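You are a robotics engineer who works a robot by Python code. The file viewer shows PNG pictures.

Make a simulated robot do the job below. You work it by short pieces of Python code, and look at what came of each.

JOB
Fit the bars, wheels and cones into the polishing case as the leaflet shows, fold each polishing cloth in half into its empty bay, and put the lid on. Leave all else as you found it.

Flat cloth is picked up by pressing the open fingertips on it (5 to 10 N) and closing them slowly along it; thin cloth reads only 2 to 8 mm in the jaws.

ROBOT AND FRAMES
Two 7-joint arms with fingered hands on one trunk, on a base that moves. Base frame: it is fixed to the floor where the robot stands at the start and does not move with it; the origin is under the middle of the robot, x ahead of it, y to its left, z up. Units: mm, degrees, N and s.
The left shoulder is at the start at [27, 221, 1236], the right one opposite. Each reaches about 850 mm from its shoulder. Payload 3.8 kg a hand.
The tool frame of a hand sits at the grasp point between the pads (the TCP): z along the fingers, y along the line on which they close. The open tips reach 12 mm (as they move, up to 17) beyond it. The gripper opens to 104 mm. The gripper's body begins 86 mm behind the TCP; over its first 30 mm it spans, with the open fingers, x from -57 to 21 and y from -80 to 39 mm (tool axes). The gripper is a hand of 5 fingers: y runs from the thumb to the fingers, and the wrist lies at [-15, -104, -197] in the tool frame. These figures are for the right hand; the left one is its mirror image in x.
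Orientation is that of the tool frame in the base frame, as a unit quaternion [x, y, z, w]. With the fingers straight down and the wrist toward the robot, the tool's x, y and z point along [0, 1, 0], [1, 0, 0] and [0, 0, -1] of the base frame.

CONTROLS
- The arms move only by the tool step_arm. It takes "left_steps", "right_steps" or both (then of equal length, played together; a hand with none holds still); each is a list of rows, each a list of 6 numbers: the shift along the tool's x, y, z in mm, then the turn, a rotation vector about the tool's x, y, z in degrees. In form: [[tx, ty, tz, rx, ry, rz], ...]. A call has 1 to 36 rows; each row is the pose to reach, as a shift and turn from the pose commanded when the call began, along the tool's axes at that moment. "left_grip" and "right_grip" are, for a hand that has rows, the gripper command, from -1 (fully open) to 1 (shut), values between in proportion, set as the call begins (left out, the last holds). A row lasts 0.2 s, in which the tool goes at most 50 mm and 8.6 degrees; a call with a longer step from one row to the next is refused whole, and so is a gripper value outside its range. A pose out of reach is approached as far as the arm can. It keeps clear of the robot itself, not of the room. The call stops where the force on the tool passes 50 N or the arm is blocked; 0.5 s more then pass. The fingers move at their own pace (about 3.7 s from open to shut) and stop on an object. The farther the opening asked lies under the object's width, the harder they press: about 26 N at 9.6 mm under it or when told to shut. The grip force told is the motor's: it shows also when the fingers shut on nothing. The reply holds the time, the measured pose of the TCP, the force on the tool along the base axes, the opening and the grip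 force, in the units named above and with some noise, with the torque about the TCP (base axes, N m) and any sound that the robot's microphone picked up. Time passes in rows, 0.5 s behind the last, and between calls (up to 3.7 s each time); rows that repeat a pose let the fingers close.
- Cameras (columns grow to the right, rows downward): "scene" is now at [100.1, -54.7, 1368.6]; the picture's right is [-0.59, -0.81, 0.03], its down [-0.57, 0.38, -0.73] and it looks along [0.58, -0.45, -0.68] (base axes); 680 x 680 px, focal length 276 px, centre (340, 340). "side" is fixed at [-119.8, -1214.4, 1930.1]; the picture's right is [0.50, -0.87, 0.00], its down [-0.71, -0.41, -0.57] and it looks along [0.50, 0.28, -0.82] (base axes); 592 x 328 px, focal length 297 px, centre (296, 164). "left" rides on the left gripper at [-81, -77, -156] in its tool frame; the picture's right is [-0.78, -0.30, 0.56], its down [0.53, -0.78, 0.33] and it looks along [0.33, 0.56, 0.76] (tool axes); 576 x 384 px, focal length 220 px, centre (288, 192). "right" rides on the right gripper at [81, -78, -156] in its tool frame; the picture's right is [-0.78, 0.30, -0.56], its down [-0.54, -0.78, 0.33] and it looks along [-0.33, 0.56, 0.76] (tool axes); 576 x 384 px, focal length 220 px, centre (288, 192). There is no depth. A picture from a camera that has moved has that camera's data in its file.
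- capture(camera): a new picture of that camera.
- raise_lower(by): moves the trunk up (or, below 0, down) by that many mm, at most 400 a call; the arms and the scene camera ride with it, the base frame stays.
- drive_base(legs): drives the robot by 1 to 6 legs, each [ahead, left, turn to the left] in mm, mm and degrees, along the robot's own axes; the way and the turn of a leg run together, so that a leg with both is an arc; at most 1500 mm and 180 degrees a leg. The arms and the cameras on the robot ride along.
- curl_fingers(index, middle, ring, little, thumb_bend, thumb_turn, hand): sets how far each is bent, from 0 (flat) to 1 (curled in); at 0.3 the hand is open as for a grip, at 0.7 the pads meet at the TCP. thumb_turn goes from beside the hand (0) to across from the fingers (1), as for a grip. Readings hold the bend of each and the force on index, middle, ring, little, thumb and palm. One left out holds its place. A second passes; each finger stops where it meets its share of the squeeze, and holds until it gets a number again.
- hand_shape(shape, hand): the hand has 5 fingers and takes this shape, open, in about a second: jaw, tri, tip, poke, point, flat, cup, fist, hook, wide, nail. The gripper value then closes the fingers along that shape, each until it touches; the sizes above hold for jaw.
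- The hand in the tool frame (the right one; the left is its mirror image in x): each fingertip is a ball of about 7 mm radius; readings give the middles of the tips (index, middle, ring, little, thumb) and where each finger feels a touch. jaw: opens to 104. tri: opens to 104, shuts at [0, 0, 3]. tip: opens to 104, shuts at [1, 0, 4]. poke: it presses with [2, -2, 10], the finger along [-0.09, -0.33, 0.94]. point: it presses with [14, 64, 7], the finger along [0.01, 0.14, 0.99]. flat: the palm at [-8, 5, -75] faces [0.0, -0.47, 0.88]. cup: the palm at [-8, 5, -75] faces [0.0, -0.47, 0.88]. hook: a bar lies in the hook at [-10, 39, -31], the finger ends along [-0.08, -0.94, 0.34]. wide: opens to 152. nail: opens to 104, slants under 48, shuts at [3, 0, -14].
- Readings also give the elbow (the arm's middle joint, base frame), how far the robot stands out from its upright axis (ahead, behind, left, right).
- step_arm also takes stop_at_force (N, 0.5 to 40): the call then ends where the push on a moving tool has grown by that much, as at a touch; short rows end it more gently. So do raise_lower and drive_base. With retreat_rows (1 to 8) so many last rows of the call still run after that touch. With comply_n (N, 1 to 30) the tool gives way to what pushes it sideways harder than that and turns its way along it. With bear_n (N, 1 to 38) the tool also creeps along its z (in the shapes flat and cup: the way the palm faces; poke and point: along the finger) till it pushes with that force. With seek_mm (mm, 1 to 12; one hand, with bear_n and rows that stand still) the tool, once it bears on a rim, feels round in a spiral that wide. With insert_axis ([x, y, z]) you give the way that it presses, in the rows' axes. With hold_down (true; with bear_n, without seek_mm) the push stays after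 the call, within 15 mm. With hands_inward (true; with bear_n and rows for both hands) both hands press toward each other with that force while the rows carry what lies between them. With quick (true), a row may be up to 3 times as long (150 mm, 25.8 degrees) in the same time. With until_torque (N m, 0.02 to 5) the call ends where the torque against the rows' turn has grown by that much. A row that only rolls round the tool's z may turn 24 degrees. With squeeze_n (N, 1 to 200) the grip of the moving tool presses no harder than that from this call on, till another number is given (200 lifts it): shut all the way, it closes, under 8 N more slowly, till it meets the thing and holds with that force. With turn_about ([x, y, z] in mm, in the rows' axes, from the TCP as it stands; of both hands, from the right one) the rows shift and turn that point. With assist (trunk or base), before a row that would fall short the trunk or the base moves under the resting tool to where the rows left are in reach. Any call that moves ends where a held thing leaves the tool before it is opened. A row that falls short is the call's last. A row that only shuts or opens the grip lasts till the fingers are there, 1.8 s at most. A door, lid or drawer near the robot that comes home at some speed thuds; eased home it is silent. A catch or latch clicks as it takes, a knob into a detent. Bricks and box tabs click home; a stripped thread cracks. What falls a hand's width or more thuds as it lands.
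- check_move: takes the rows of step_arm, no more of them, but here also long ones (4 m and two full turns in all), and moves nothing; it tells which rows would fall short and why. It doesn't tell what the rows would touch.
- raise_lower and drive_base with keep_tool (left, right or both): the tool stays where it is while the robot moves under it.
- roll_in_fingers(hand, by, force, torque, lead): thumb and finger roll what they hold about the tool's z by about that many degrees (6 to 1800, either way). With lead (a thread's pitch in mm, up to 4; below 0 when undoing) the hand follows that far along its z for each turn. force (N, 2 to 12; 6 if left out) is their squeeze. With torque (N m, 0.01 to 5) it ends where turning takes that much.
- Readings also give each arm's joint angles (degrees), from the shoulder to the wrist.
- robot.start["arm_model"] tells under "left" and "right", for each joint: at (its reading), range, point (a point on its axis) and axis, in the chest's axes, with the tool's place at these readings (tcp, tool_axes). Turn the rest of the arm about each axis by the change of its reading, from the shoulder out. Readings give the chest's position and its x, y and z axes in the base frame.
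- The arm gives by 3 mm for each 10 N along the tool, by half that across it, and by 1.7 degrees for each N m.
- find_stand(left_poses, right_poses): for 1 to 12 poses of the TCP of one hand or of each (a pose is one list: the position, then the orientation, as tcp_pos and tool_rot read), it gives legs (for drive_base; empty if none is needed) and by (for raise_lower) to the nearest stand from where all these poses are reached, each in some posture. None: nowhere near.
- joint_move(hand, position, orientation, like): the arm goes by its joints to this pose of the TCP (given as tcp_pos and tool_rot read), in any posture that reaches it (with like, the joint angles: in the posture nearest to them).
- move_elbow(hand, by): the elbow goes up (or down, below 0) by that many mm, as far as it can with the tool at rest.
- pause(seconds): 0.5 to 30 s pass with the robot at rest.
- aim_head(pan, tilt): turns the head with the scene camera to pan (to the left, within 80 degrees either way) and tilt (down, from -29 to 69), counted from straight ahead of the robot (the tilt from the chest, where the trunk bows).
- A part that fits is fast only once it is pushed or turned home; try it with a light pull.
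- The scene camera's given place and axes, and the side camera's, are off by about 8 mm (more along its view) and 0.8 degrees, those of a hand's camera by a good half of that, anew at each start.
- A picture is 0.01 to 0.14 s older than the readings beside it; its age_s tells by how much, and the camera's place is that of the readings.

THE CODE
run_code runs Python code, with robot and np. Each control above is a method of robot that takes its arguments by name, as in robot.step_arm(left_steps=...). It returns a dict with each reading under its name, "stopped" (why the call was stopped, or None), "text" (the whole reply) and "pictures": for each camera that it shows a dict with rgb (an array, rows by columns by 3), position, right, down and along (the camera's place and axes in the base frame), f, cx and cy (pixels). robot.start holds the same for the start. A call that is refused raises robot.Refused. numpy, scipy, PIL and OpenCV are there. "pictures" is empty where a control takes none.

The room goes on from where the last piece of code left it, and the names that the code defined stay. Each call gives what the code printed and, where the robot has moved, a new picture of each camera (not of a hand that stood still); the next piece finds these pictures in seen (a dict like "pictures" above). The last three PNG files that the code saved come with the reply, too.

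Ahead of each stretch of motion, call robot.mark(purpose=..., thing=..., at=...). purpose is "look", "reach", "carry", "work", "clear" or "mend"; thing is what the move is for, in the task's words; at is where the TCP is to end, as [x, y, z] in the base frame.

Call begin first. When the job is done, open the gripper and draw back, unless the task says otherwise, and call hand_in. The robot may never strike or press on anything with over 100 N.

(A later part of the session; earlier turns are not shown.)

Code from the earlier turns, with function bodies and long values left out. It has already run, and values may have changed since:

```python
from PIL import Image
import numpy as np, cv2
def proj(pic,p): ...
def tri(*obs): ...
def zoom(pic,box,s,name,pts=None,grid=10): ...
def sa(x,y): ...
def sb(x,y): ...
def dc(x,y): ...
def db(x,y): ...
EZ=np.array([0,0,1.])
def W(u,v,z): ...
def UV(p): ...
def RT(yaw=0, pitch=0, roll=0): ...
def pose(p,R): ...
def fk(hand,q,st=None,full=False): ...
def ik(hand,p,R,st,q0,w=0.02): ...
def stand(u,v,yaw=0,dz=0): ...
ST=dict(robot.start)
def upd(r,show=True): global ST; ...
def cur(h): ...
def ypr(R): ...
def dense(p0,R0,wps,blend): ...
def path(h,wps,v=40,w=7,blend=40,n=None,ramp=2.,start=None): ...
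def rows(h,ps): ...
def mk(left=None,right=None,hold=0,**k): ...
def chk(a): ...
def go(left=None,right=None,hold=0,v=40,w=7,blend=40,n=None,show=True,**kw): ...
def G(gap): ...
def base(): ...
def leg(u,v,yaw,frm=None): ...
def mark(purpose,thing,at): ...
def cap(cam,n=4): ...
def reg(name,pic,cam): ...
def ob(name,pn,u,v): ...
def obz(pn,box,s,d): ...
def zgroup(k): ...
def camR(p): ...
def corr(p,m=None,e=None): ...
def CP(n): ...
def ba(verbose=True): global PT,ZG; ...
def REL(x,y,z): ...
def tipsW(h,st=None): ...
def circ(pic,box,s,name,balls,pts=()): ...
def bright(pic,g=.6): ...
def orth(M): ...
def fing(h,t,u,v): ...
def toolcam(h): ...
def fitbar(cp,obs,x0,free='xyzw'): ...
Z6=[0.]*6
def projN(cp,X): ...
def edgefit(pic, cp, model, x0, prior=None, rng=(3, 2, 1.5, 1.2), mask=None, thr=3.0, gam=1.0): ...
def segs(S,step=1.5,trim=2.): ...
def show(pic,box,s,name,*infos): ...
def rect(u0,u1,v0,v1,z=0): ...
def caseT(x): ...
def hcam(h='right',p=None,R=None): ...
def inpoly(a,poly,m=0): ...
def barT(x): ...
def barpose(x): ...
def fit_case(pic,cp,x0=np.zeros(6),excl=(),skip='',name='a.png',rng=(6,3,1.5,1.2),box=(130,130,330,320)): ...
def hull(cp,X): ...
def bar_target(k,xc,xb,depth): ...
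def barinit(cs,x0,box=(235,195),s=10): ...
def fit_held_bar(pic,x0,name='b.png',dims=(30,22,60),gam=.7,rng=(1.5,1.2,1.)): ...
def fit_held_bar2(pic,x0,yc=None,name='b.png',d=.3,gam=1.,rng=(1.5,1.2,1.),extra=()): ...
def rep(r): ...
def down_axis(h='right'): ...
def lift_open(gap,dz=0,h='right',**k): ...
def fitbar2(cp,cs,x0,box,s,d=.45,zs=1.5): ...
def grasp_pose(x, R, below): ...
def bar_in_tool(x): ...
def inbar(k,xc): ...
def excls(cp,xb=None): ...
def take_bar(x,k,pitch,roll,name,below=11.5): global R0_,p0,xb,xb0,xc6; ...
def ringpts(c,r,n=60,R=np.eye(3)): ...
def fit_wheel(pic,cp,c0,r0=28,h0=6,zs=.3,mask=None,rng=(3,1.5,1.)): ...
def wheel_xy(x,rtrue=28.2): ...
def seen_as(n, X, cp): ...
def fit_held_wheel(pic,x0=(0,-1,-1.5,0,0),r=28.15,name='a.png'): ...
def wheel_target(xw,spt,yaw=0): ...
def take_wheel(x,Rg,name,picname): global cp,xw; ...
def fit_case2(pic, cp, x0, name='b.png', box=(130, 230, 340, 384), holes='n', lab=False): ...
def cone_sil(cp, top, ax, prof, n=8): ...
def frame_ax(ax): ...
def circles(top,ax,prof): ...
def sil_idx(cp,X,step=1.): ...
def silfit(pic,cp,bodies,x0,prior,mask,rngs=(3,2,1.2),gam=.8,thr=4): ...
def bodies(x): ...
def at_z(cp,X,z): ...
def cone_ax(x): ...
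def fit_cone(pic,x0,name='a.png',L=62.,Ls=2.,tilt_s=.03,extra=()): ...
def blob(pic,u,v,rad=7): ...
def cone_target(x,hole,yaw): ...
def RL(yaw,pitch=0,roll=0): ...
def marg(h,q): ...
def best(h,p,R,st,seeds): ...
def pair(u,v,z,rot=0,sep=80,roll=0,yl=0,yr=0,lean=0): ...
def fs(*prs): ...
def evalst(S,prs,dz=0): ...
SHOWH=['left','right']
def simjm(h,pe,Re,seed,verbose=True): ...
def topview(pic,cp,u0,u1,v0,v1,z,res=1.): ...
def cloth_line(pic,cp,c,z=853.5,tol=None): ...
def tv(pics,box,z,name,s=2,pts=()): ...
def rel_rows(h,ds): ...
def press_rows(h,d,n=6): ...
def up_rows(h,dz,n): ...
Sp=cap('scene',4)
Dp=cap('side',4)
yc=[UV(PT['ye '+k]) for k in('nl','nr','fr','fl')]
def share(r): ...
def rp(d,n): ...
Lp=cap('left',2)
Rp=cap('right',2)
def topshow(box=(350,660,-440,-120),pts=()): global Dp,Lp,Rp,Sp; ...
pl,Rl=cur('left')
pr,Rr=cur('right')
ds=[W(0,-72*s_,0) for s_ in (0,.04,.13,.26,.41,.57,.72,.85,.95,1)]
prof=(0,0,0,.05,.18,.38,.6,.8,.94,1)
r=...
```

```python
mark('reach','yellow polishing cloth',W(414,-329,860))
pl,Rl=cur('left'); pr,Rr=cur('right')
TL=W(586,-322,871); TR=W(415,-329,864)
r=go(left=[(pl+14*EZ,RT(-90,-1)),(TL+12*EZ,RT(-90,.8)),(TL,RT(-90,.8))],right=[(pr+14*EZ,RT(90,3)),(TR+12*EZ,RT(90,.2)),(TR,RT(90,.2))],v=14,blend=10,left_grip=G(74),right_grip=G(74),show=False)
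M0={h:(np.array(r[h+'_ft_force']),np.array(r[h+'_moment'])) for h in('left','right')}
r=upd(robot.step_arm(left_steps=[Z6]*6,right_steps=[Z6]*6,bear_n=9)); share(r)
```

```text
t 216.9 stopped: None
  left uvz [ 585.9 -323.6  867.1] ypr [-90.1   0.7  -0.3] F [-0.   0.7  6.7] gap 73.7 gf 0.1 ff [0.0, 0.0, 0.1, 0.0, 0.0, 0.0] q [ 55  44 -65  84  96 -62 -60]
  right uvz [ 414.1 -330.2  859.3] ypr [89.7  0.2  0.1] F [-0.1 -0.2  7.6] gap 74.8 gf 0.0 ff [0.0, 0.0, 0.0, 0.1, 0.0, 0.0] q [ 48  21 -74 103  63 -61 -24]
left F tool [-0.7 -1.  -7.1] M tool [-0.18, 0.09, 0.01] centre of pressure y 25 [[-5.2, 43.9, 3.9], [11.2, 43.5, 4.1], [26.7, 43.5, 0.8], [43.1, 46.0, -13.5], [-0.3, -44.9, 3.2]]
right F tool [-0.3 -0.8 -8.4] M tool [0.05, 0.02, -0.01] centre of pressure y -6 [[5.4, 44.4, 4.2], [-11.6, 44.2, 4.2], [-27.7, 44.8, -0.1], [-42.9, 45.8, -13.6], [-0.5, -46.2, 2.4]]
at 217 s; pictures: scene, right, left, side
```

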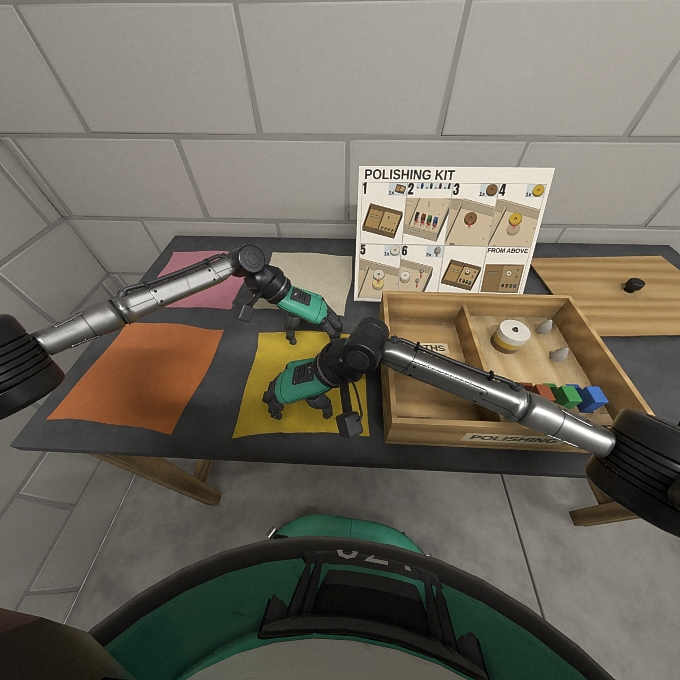

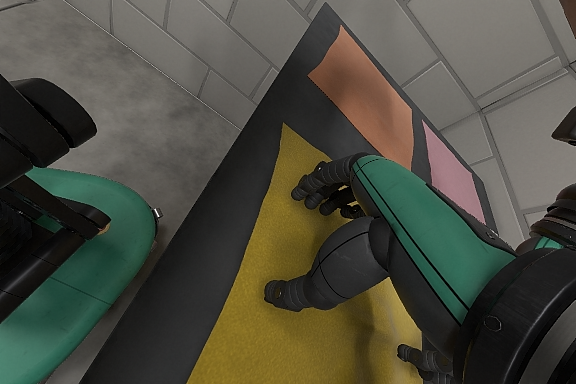

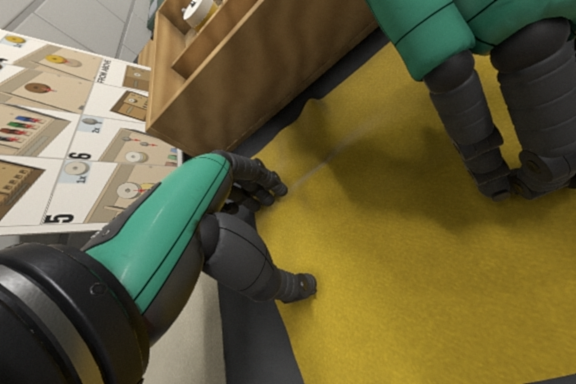

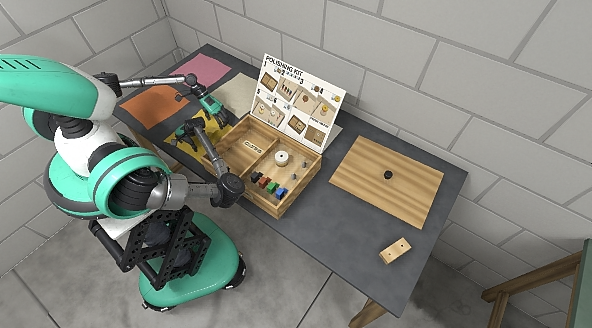

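```python
import inspect
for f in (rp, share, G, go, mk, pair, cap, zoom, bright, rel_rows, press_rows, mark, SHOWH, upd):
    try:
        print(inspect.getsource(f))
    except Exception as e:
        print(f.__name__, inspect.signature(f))
from PIL import Image
for c in ('left','right','scene'):
    p=robot.capture(camera=c)['pictures'][c]
    Image.fromarray(p['rgb']).resize((p['rgb'].shape[1]*2,p['rgb'].shape[0]*2),Image.LANCZOS).save(f'/tmp/{c}_now.png')
print(ST.keys() if hasattr(ST,'keys') else ST)
```

```text
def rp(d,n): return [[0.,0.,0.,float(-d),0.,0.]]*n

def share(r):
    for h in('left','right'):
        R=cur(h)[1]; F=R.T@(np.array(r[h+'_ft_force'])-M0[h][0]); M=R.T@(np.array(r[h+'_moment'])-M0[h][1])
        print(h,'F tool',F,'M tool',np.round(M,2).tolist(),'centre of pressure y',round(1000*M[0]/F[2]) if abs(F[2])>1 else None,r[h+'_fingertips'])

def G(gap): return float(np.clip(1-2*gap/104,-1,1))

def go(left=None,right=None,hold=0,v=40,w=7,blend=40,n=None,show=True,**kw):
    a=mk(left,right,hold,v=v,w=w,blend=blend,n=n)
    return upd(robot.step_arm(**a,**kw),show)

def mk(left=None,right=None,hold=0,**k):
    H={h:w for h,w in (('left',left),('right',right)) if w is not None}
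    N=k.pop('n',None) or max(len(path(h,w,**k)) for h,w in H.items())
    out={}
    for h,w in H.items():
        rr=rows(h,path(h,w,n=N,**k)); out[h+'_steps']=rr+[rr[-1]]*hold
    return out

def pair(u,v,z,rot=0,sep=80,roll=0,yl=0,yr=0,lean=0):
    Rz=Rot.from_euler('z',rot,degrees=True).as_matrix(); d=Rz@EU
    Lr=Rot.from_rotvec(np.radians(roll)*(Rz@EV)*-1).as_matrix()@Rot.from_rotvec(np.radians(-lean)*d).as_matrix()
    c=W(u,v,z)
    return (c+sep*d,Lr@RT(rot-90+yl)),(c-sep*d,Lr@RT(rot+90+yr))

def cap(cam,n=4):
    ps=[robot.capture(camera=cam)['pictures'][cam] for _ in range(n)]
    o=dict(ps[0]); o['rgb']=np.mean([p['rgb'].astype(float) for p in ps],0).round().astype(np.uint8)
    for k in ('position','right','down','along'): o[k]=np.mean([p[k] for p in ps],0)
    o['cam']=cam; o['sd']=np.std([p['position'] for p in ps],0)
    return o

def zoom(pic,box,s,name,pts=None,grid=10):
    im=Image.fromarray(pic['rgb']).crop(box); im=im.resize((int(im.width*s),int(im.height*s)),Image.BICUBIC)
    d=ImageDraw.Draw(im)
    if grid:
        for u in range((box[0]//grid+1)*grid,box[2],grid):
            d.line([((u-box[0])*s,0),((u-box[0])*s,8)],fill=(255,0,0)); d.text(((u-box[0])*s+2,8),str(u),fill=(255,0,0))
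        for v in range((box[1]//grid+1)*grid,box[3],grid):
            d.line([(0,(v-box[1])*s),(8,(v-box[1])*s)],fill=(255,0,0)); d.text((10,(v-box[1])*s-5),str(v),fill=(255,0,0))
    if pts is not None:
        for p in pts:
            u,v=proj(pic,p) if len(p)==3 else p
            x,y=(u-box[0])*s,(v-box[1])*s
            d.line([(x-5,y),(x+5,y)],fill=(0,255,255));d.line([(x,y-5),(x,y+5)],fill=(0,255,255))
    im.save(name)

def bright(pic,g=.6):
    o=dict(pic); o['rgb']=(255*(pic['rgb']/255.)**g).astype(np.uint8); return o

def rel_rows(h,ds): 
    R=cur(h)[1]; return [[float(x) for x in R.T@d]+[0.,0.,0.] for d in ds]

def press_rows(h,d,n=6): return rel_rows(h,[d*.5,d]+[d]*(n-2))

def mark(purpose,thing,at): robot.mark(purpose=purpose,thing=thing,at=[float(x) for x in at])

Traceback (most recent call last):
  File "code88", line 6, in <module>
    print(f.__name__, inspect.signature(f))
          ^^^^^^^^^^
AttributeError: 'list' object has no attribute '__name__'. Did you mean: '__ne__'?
at 217 s; pictures: none, as the robot has not moved
```

```python
print(SHOWH)
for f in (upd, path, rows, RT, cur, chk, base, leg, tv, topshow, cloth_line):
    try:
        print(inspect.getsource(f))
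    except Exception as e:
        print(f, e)
for c in ('left','right','scene'):
    p=cap(c,2)
    Image.fromarray(p['rgb']).resize((p['rgb'].shape[1]*2,p['rgb'].shape[0]*2),Image.LANCZOS).save(f'/tmp/{c}_now.png')
print({k:v for k,v in ST.items() if k not in('pictures','text')})
```

```text
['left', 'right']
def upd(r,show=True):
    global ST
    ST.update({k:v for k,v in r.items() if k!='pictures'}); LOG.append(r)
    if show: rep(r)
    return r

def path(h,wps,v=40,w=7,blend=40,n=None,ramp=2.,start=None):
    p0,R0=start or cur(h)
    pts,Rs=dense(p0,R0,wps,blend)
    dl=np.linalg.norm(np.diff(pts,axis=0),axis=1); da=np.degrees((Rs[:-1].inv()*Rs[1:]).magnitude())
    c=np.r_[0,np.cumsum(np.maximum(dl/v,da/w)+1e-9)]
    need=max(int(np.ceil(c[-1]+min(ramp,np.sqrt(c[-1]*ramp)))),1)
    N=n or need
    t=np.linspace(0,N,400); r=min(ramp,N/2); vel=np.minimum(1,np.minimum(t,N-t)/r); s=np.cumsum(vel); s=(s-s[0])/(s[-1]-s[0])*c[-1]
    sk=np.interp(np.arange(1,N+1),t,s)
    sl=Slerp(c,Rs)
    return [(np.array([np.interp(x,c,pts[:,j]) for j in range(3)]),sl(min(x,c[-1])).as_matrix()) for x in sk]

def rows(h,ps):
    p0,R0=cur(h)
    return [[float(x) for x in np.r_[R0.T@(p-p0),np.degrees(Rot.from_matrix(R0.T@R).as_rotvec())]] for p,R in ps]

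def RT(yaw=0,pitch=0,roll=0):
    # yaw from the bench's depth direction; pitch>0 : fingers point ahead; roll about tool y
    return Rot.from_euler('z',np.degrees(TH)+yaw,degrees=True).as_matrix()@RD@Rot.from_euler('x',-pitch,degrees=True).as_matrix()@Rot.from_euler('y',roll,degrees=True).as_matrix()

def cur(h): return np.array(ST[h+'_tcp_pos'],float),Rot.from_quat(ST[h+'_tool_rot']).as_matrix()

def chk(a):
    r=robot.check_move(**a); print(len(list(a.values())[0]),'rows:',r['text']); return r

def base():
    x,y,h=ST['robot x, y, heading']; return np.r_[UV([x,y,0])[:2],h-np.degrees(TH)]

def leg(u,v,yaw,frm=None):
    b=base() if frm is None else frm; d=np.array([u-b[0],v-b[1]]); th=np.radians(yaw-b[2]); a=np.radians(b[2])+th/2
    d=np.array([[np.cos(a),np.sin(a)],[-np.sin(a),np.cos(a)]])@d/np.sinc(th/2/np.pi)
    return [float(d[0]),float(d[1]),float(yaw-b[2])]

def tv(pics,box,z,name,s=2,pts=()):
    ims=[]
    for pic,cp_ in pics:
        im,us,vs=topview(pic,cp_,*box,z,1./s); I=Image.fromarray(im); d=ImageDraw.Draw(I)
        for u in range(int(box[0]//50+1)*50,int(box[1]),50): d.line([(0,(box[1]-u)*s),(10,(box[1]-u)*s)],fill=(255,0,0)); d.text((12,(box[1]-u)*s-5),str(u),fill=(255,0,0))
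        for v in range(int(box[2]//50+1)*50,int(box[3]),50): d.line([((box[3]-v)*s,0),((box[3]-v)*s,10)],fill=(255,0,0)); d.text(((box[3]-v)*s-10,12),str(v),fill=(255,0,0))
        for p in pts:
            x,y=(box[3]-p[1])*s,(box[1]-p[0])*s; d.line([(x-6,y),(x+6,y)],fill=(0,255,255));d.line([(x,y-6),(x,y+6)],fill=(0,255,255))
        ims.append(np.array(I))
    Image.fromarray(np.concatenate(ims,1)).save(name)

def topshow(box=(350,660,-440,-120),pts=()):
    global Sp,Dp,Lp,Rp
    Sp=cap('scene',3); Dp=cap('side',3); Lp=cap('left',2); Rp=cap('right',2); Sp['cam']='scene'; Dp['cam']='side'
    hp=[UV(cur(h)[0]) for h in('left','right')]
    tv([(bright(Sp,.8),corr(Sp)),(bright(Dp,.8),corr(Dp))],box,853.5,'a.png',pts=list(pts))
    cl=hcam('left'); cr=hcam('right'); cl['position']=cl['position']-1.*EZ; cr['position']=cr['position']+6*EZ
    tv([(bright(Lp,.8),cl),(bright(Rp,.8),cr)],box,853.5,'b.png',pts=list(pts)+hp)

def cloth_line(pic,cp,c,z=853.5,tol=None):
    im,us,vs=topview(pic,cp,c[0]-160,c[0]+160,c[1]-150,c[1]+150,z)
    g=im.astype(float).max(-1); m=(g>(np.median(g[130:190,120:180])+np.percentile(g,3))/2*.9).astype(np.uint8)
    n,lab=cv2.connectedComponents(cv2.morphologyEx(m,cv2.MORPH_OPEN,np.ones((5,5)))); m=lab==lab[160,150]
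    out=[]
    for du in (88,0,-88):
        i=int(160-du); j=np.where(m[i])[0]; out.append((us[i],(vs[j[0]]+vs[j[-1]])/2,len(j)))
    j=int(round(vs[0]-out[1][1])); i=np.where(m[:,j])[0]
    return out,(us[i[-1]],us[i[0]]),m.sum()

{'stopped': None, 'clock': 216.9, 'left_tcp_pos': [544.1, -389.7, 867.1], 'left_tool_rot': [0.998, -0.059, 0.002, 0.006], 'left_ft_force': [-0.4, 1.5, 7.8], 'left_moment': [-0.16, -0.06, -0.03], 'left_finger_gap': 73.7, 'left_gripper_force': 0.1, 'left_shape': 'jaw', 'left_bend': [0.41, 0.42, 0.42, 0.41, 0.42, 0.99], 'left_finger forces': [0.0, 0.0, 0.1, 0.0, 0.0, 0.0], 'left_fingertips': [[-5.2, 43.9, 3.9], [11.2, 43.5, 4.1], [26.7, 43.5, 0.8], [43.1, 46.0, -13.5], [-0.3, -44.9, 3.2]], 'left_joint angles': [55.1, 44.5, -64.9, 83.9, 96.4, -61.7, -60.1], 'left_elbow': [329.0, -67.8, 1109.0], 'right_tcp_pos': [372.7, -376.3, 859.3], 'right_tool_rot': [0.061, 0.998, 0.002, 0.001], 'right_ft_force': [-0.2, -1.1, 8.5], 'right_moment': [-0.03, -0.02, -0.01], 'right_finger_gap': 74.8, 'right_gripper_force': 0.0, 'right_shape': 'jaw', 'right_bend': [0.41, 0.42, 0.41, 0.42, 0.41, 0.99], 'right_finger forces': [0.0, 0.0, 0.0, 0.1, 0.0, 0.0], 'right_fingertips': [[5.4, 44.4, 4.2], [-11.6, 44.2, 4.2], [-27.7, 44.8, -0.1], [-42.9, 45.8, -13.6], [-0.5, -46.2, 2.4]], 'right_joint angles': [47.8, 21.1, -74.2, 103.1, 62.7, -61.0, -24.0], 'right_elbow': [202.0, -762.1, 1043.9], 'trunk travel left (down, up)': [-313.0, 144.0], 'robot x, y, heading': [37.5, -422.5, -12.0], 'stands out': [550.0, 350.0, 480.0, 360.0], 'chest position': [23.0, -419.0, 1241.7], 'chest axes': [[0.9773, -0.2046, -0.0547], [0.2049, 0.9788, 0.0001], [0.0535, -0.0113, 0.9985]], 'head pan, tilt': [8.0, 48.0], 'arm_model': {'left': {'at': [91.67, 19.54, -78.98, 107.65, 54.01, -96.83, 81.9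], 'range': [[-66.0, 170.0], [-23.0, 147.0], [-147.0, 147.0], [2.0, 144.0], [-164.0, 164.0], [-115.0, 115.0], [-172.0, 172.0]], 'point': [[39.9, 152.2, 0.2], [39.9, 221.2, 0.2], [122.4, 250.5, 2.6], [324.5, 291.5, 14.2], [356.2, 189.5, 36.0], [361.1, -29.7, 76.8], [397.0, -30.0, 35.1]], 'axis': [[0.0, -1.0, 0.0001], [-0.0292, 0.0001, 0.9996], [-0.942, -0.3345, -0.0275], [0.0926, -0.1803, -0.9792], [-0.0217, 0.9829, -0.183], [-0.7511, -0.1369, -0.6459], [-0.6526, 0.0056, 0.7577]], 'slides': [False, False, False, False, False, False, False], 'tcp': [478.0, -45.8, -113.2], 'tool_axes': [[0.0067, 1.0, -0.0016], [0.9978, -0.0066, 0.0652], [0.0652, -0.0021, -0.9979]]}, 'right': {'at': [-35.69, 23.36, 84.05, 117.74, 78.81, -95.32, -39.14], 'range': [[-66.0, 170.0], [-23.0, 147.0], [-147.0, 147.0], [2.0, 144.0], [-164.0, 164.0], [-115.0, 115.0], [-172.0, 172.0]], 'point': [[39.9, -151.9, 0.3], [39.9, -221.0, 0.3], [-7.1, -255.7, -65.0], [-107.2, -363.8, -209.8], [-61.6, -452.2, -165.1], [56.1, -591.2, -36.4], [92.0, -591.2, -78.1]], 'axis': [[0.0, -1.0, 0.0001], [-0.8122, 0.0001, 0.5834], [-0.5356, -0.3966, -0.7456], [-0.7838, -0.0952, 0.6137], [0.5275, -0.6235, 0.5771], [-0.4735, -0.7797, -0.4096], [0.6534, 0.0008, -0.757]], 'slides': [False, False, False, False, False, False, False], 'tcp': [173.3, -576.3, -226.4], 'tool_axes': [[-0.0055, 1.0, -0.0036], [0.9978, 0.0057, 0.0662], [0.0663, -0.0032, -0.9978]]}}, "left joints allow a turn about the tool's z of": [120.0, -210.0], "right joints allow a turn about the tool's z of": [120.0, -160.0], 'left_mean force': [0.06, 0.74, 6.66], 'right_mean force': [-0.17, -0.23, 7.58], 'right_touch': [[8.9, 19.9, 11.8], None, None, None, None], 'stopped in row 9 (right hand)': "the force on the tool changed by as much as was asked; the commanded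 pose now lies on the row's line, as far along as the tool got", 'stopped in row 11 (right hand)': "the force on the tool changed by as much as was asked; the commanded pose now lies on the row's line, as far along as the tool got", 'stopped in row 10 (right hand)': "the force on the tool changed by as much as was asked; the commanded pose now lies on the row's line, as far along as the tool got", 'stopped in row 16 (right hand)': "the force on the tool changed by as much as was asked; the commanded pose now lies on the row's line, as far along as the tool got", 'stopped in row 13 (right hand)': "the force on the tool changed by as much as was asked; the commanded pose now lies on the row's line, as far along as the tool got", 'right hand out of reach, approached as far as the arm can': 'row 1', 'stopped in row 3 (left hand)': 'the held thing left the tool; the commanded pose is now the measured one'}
at 217 s; pictures: left_now.png, right_now.png, scene_now.png
```

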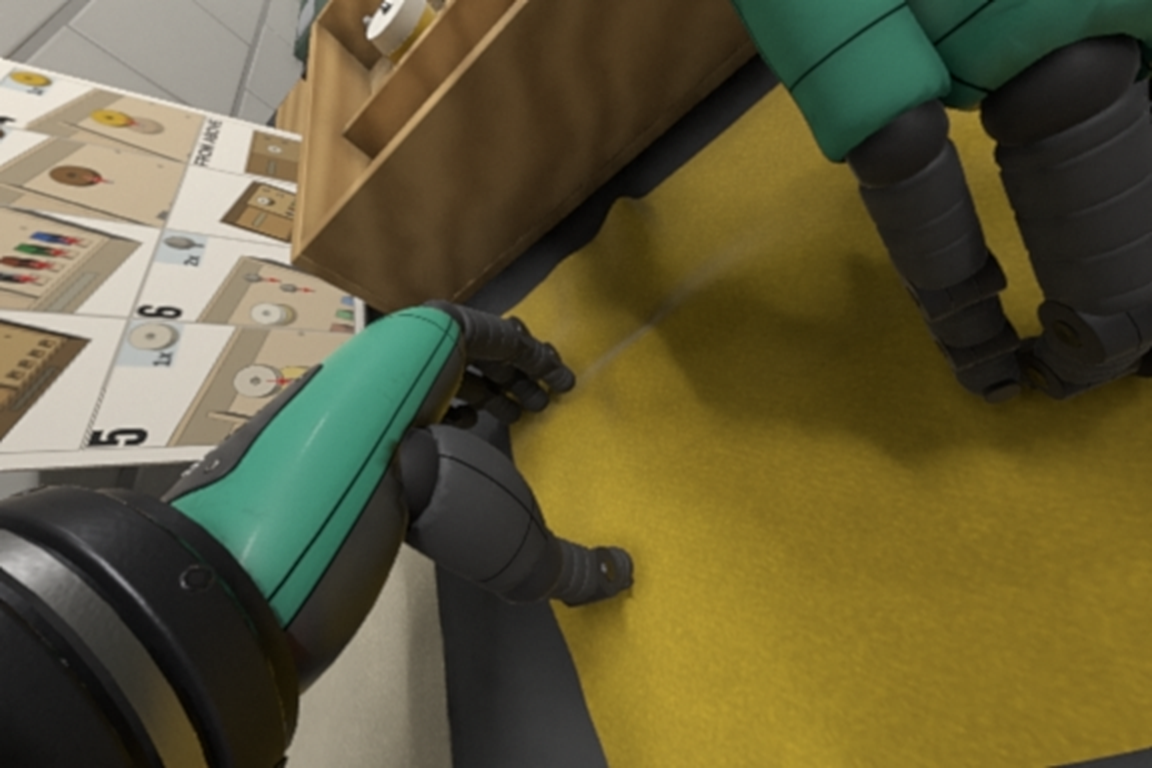

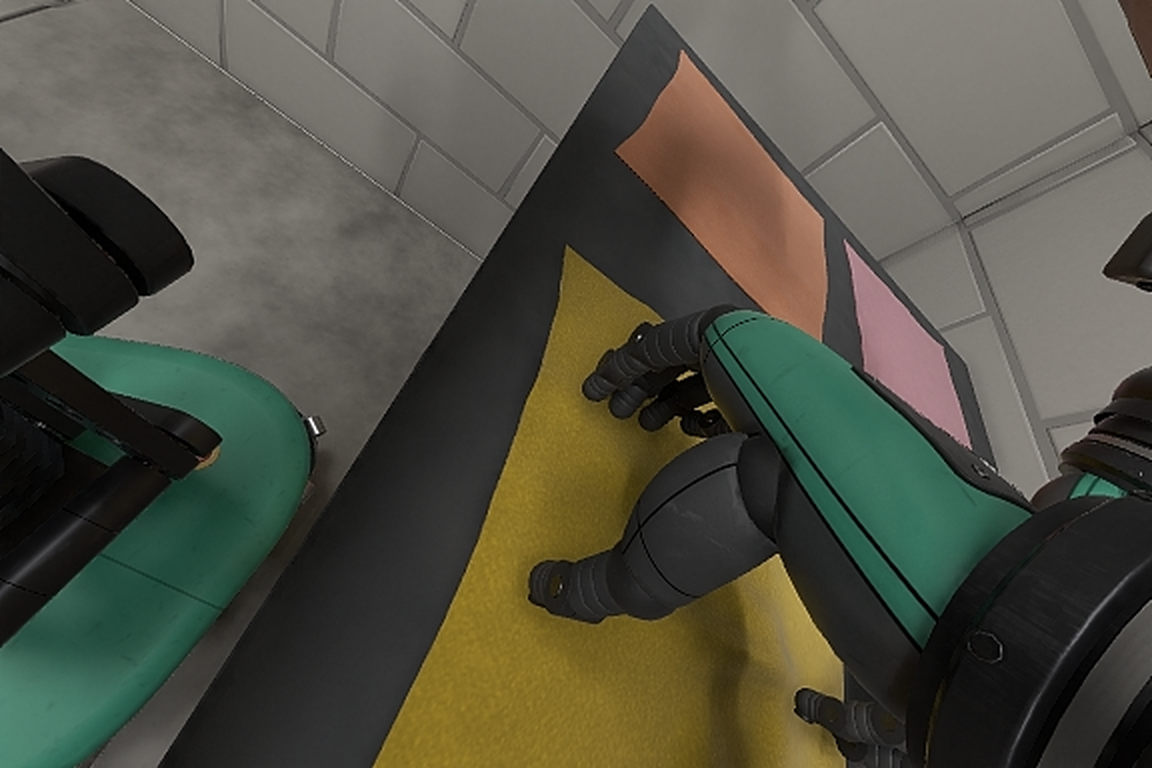

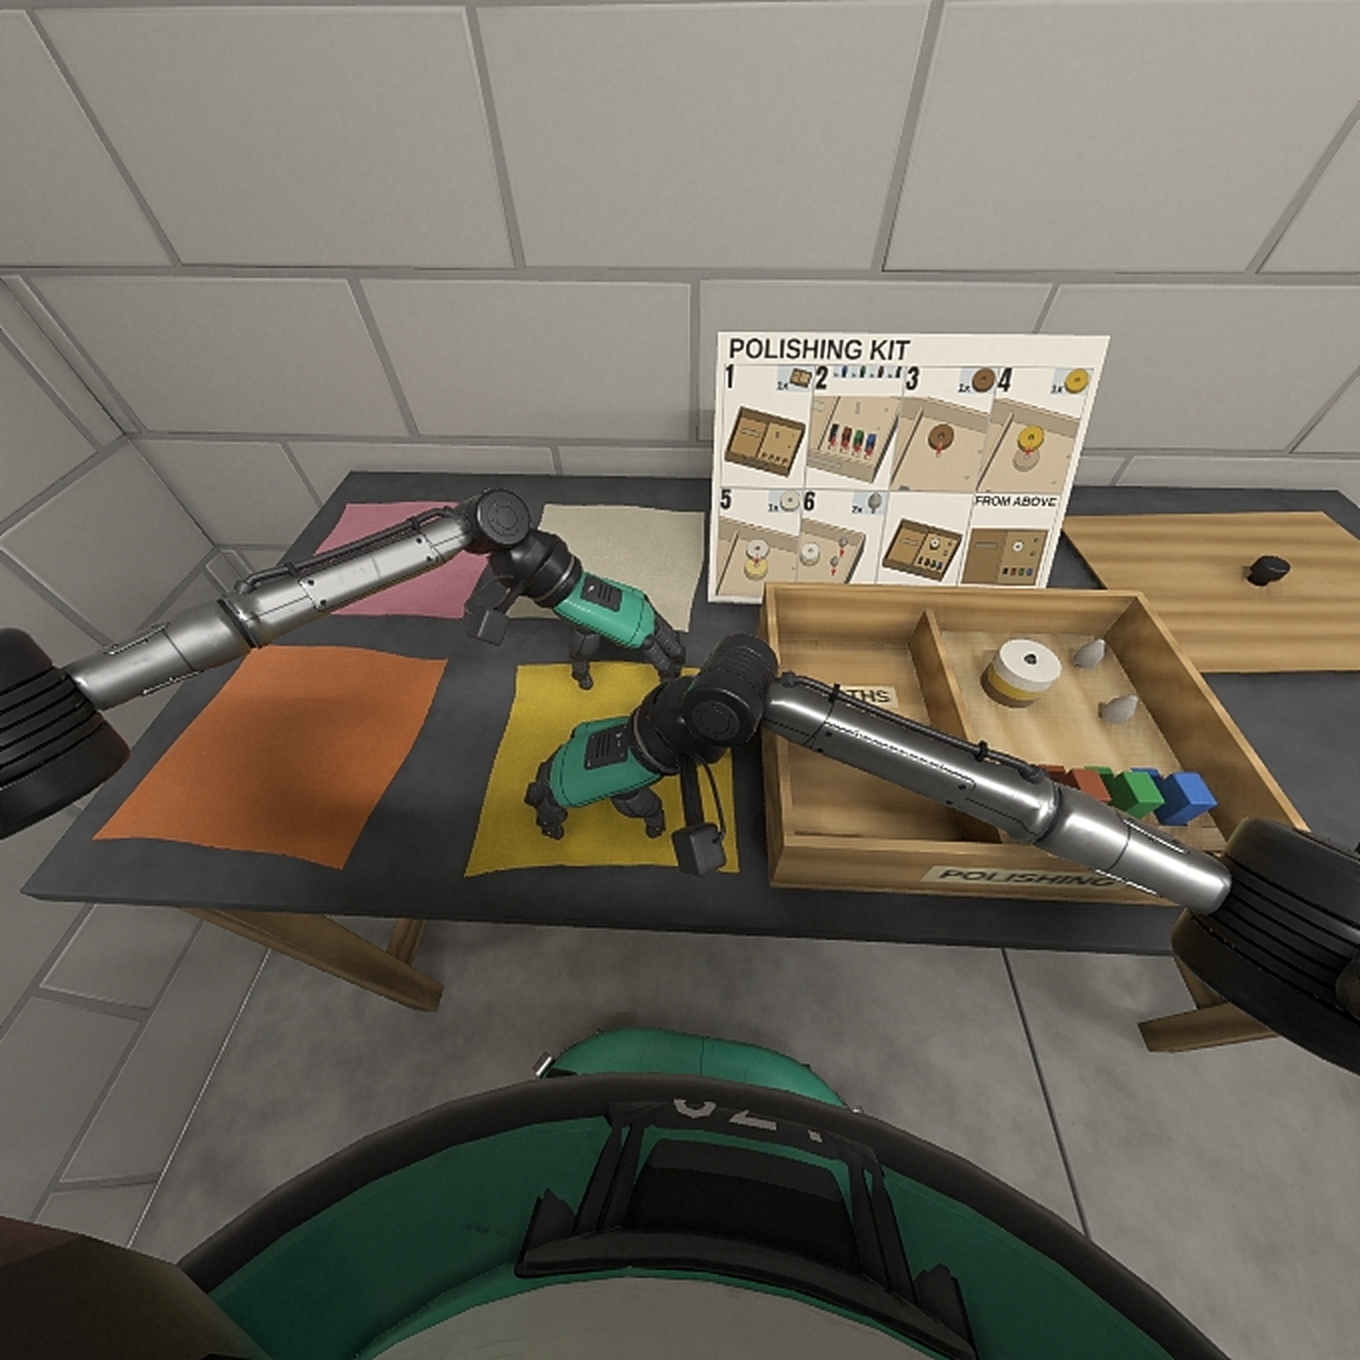

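```python
def ramp(d,n,hold=0): return [[0.,0.,0.,float(-d*(i+1)/n),0.,0.] for i in range(n)]+rp(d,hold)
def hands(name='a.png',s=2,box=(150,60,450,360),g=.8):
    ims=[]
    for h in('left','right'):
        p=bright(cap(h,2),g); b=box if h=='left' else (576-box[2],box[1],576-box[0],box[3])
        im=Image.fromarray(p['rgb']).crop(b); ims.append(np.array(im.resize((int(im.width*s),int(im.height*s)),Image.BICUBIC)))
    Image.fromarray(np.concatenate(ims,1)).save(name)
mark('work','yellow polishing cloth',cur('right')[0])
r=upd(robot.step_arm(left_steps=ramp(-.9,4,1),right_steps=ramp(-.6,4,1),bear_n=9,left_grip=G(48),right_grip=G(48),squeeze_n=25))
share(r); hands()
```

```text
t 218.4 stopped: None
  left uvz [ 586.4 -326.5  866.7] ypr [-90.3   0.2  -0.2] F [-0.2 -4.3 10.7] gap 27.5 gf 2.6 ff [0.1, 0.0, 0.1, 0.0, 0.1, 0.0] q [ 56  44 -65  83  96 -62 -60]
  right uvz [ 414.3 -328.2  859.4] ypr [89.8  0.1  0.2] F [0.5 4.  6.1] gap 26.7 gf 4.4 ff [0.1, 0.1, 0.0, 0.0, 0.0, 0.0] q [ 48  21 -74 103  63 -61 -24]
left F tool [ -0.3   4.6 -10. ] M tool [-0.19, 0.05, 0.08] centre of pressure y 19 [[-5.2, 17.4, 3.1], [11.2, 24.9, 3.5], [27.0, 17.2, 0.8], [42.9, 19.5, -11.4], [0.0, -12.6, 1.0]]
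right F tool [-0.9  4.3 -6. ] M tool [-0.13, -0.06, -0.02] centre of pressure y 21 [[6.6, 11.7, 1.9], [-10.9, 23.6, 3.2], [-28.7, 17.9, 1.0], [-42.5, 19.2, -13.1], [0.6, -11.4, -0.4]]
at 219 s; pictures: scene, right, left, side, a.png
```

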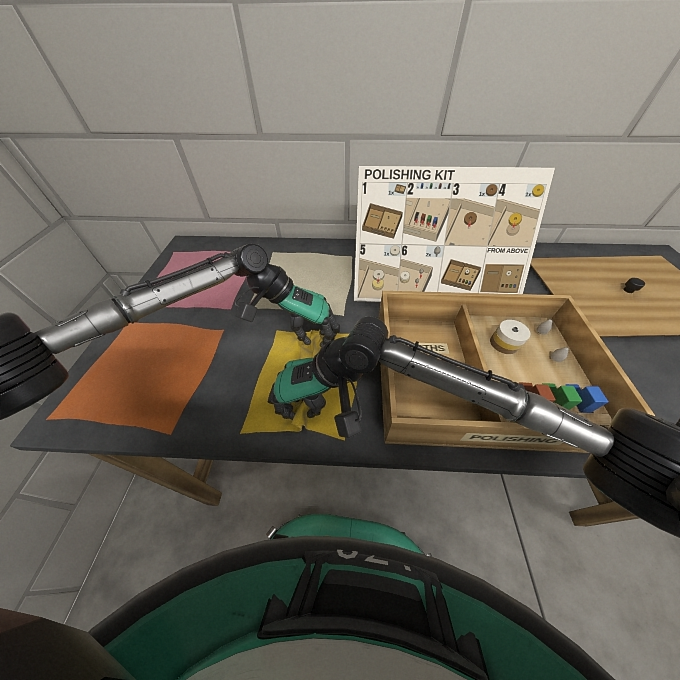

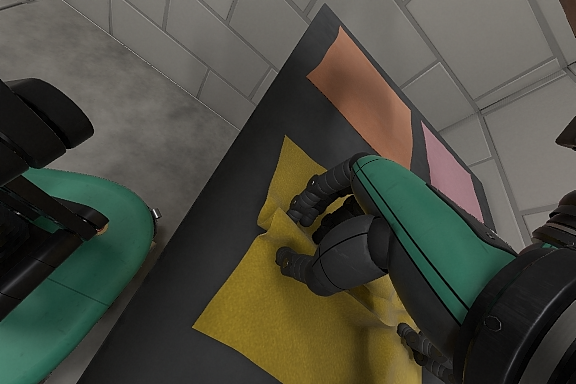

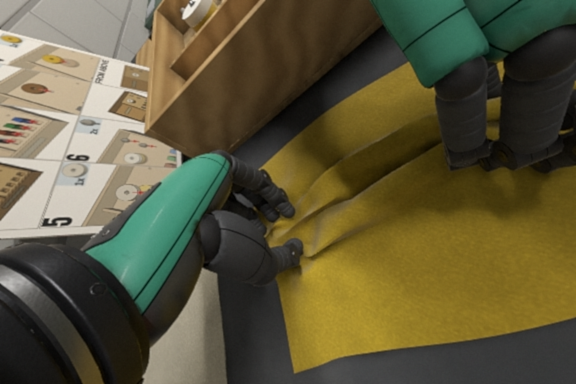

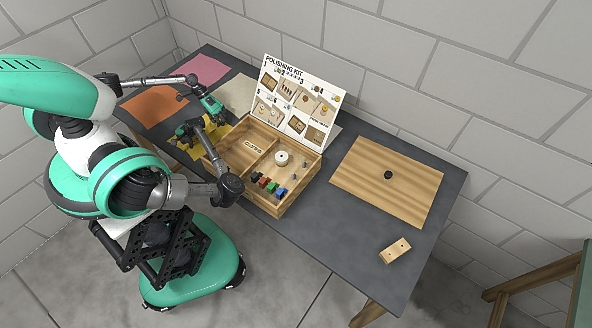

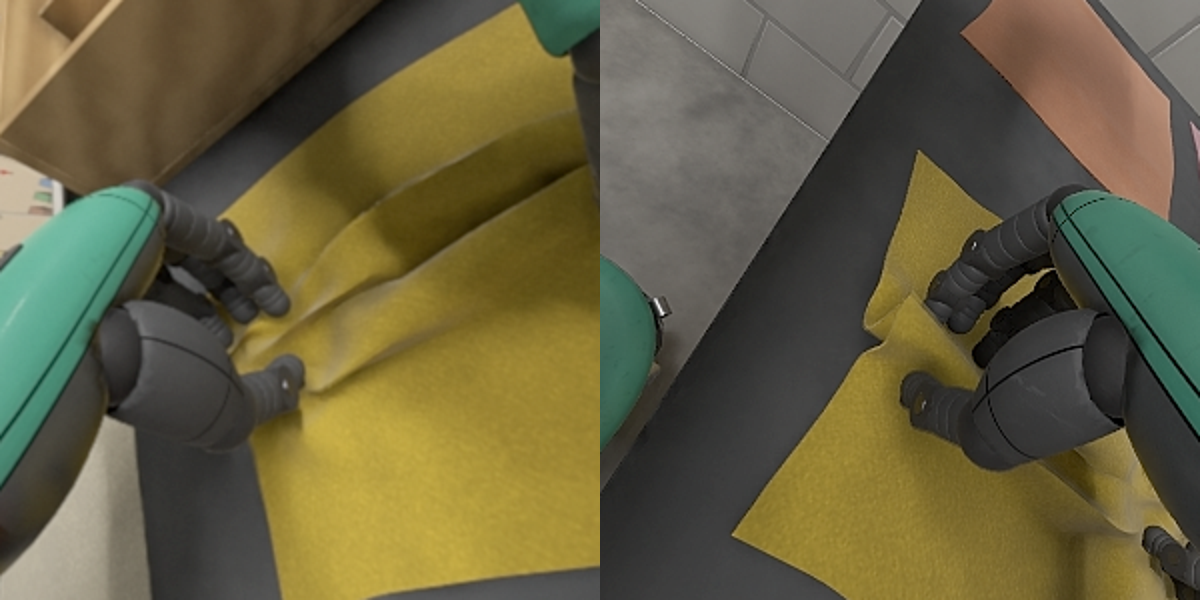

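```python
print(r['text'])
hands('c.png',s=4,box=(215,160,375,300),g=.7)
topshow((350,660,-470,-160))
```

```text
clock: 218.4
left_tcp_pos: [544.3, -392.7, 866.7]
left_tool_rot: [0.998, -0.061, 0.002, 0.002]
left_ft_force: [-0.7, -4.2, 10.7]
left_moment: [-0.16, -0.02, -0.1]
left_finger_gap: 27.5
left_gripper_force: 2.6
left_shape: jaw
left_bend: [0.63, 0.57, 0.62, 0.62, 0.62, 1.0]
left_finger forces: [0.1, 0.0, 0.1, 0.0, 0.1, 0.0]
left_fingertips: [[-5.2, 17.4, 3.1], [11.2, 24.9, 3.5], [27.0, 17.2, 0.8], [42.9, 19.5, -11.4], [0.0, -12.6, 1.0]]
left_joint angles: [55.5, 43.8, -65.1, 83.4, 96.0, -62.0, -59.8]
left_elbow: [331.1, -70.1, 1108.9]
right_tcp_pos: [373.2, -374.3, 859.4]
right_tool_rot: [0.06, 0.998, 0.001, 0.002]
right_ft_force: [1.0, 3.9, 6.1]
right_moment: [0.14, -0.12, 0.0]
right_finger_gap: 26.7
right_gripper_force: 4.4
right_shape: jaw
right_bend: [0.68, 0.57, 0.63, 0.63, 0.62, 1.0]
right_finger forces: [0.1, 0.1, 0.0, 0.0, 0.0, 0.0]
right_fingertips: [[6.6, 11.7, 1.9], [-10.9, 23.6, 3.2], [-28.7, 17.9, 1.0], [-42.5, 19.2, -13.1], [0.6, -11.4, -0.4]]
right_joint angles: [47.9, 20.6, -74.3, 102.7, 62.7, -61.0, -24.0]
right_elbow: [203.1, -760.1, 1043.9]
left joints allow a turn about the tool's z of: [120.0, -210.0]
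right joints allow a turn about the tool's z of: [120.0, -160.0]
trunk travel left (down, up): [-313.0, 144.0]
robot x, y, heading: [37.5, -422.3, -12.0]
stands out: [550.0, 350.0, 480.0, 360.0]
chest position: [22.9, -419.2, 1241.8]
chest axes: [[0.9774, -0.2044, -0.0546], [0.2047, 0.9788, 0.0005], [0.0534, -0.0117, 0.9985]]
head pan, tilt: [8.0, 48.0]
at 219 s; pictures: c.png, a.png, b.png
```

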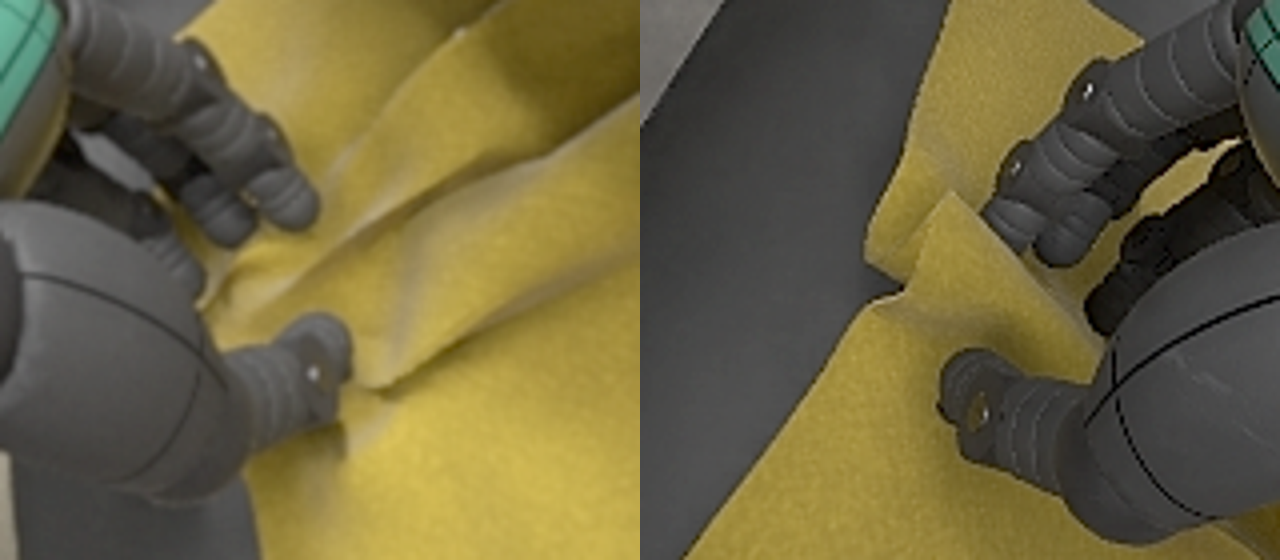

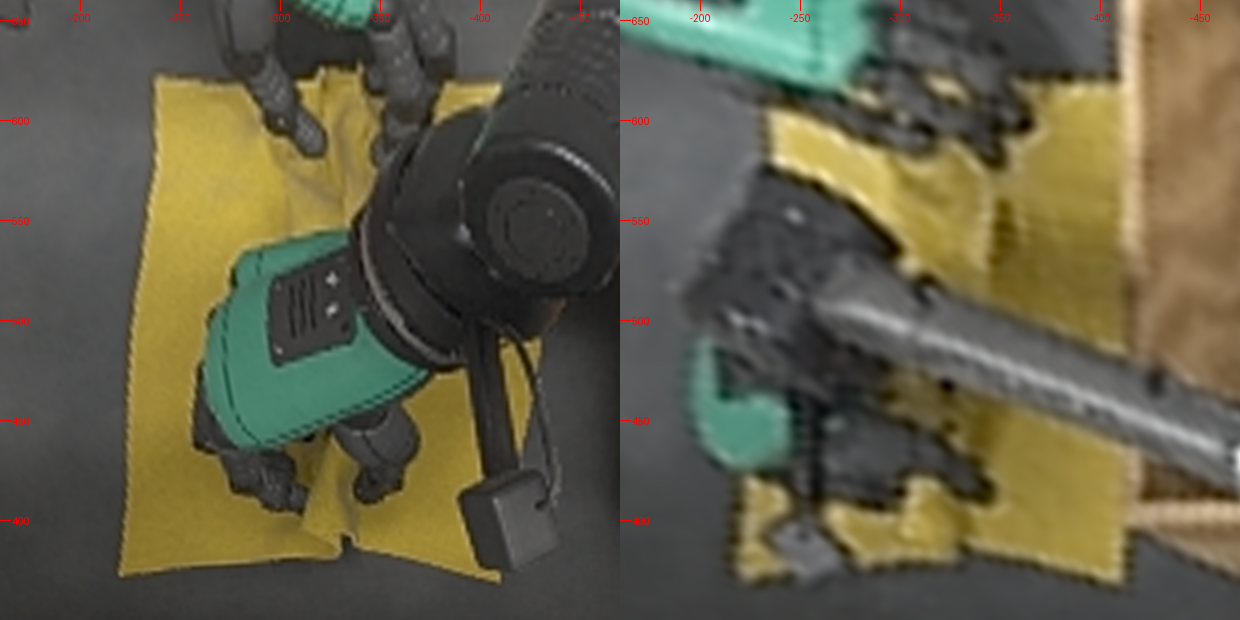

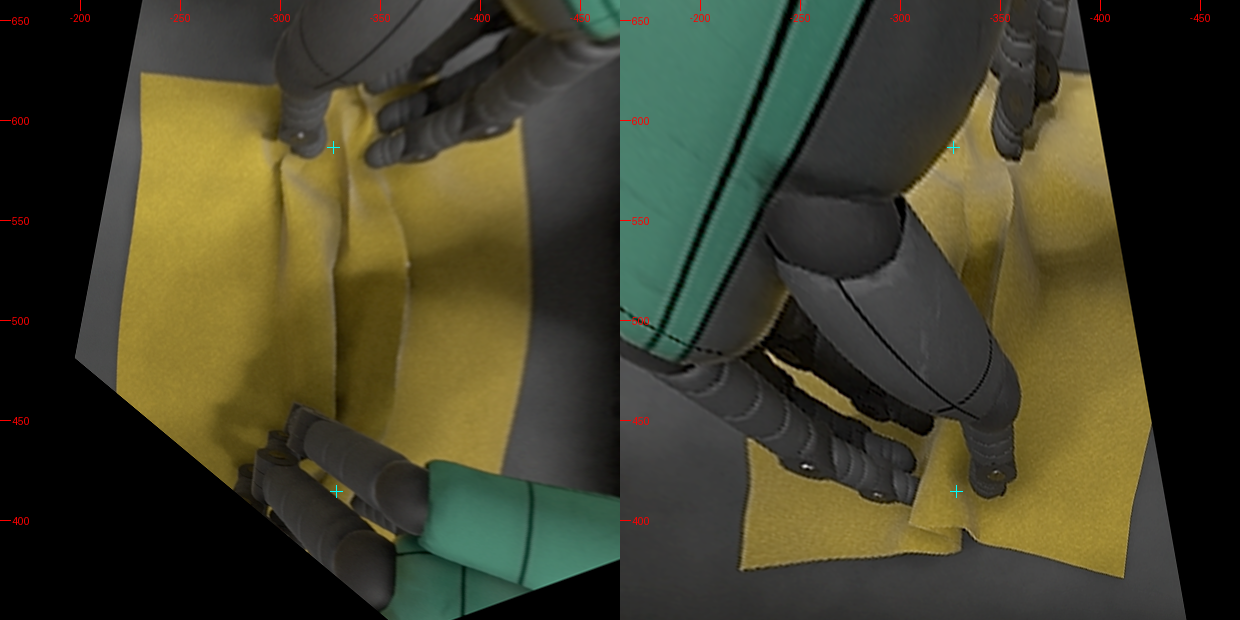

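```python
r=upd(robot.step_arm(left_steps=[Z6]*3,right_steps=[Z6]*3,bear_n=8,left_grip=1,right_grip=1,squeeze_n=25))
share(r); hands('c.png',s=4,box=(215,160,375,300),g=.7)
```

```text
t 220.3 stopped: None
  left uvz [ 586.  -324.9  866.4] ypr [-90.1   0.    0.2] F [-0.5 -1.5  7.6] gap 11.3 gf 25.2 ff [0.1, 0.0, 0.0, 0.1, 0.0, 0.1] q [ 56  44 -65  84  96 -62 -59]
  right uvz [ 417.1 -329.5  859.2] ypr [89.6  0.1  0.2] F [1.3 0.2 7.8] gap 8.4 gf 25.5 ff [0.1, 0.0, 0.0, 0.0, 0.1, 0.0] q [ 48  21 -74 102  63 -61 -24]
left F tool [ 0.3  2.  -8.8] M tool [-0.08, -0.03, -0.02] centre of pressure y 10 [[-6.1, 11.7, 3.2], [10.6, 10.7, 1.7], [27.2, 8.4, 0.3], [42.6, 11.1, -12.7], [-2.2, -0.2, -1.8]]
right F tool [ -3.8   0.6 -10.1] M tool [-0.04, 0.09, 0.02] centre of pressure y 4 [[8.7, 7.5, 3.1], [-11.5, 8.0, 1.1], [-28.1, 6.1, 0.3], [-42.6, 8.2, -11.6], [1.0, -3.7, -1.5]]
at 221 s; pictures: scene, right, left, side, c.png
```

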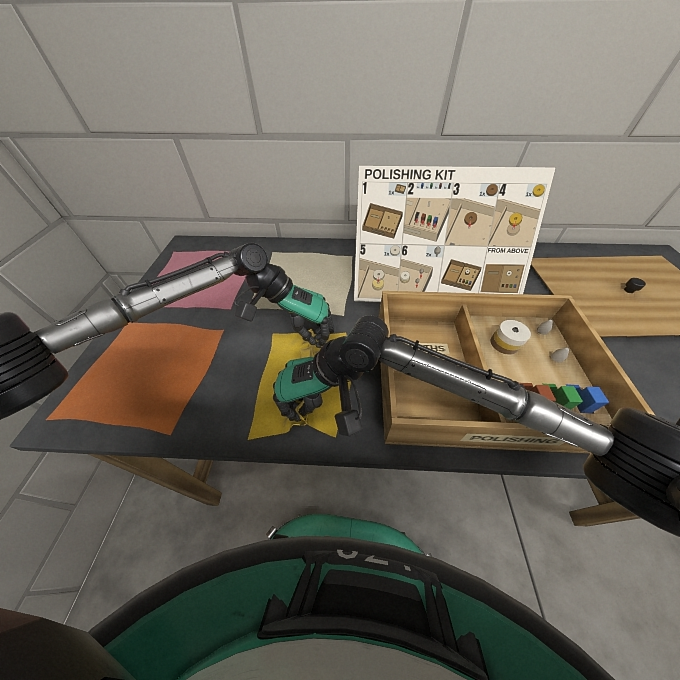

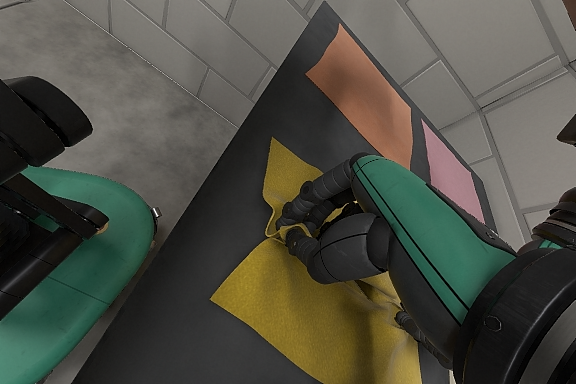

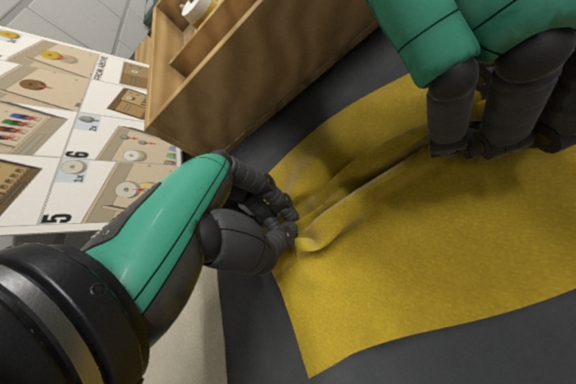

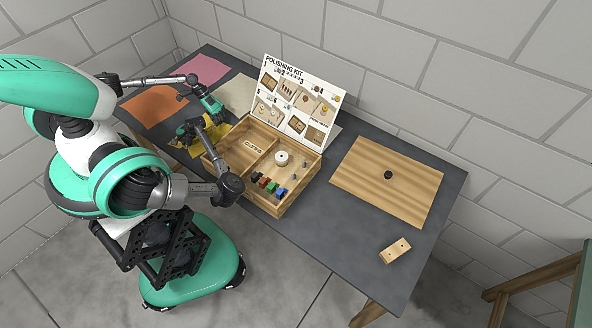

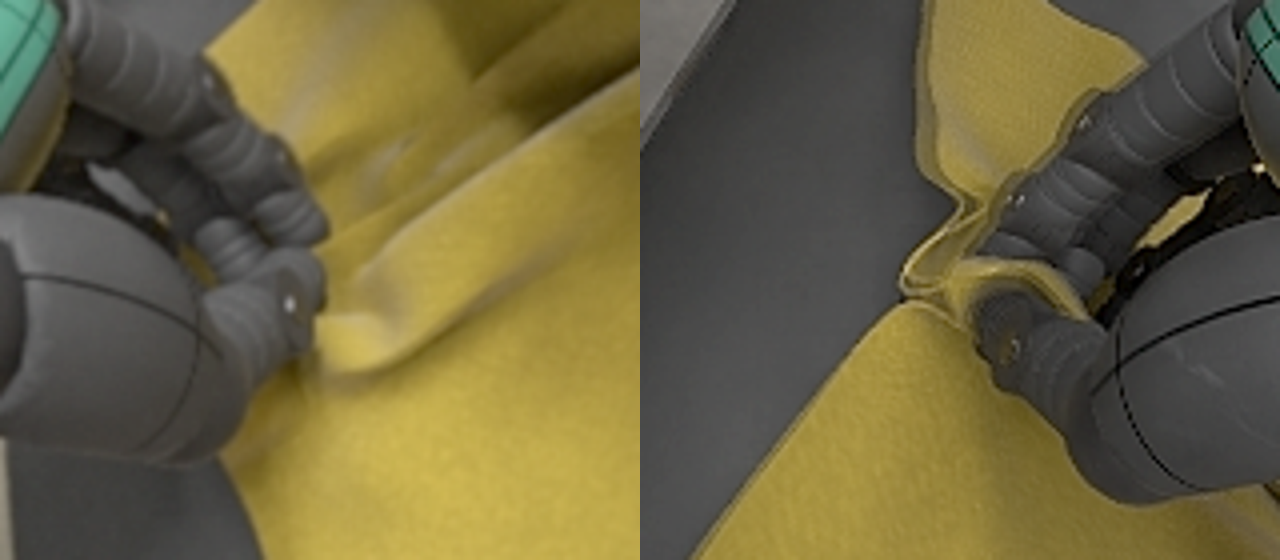

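```python
hands('c.png',s=6,box=(240,180,345,280),g=.7)
Rp=cap('right',3); Sp=cap('scene',4)
zoom(bright(Rp,.7),(340,260,460,384),7,'a.png',grid=0)
zoom(bright(Sp,.7),(260,300,370,440),7,'b.png',grid=0)
```

```text
at 223 s; pictures: c.png, a.png, b.png
```

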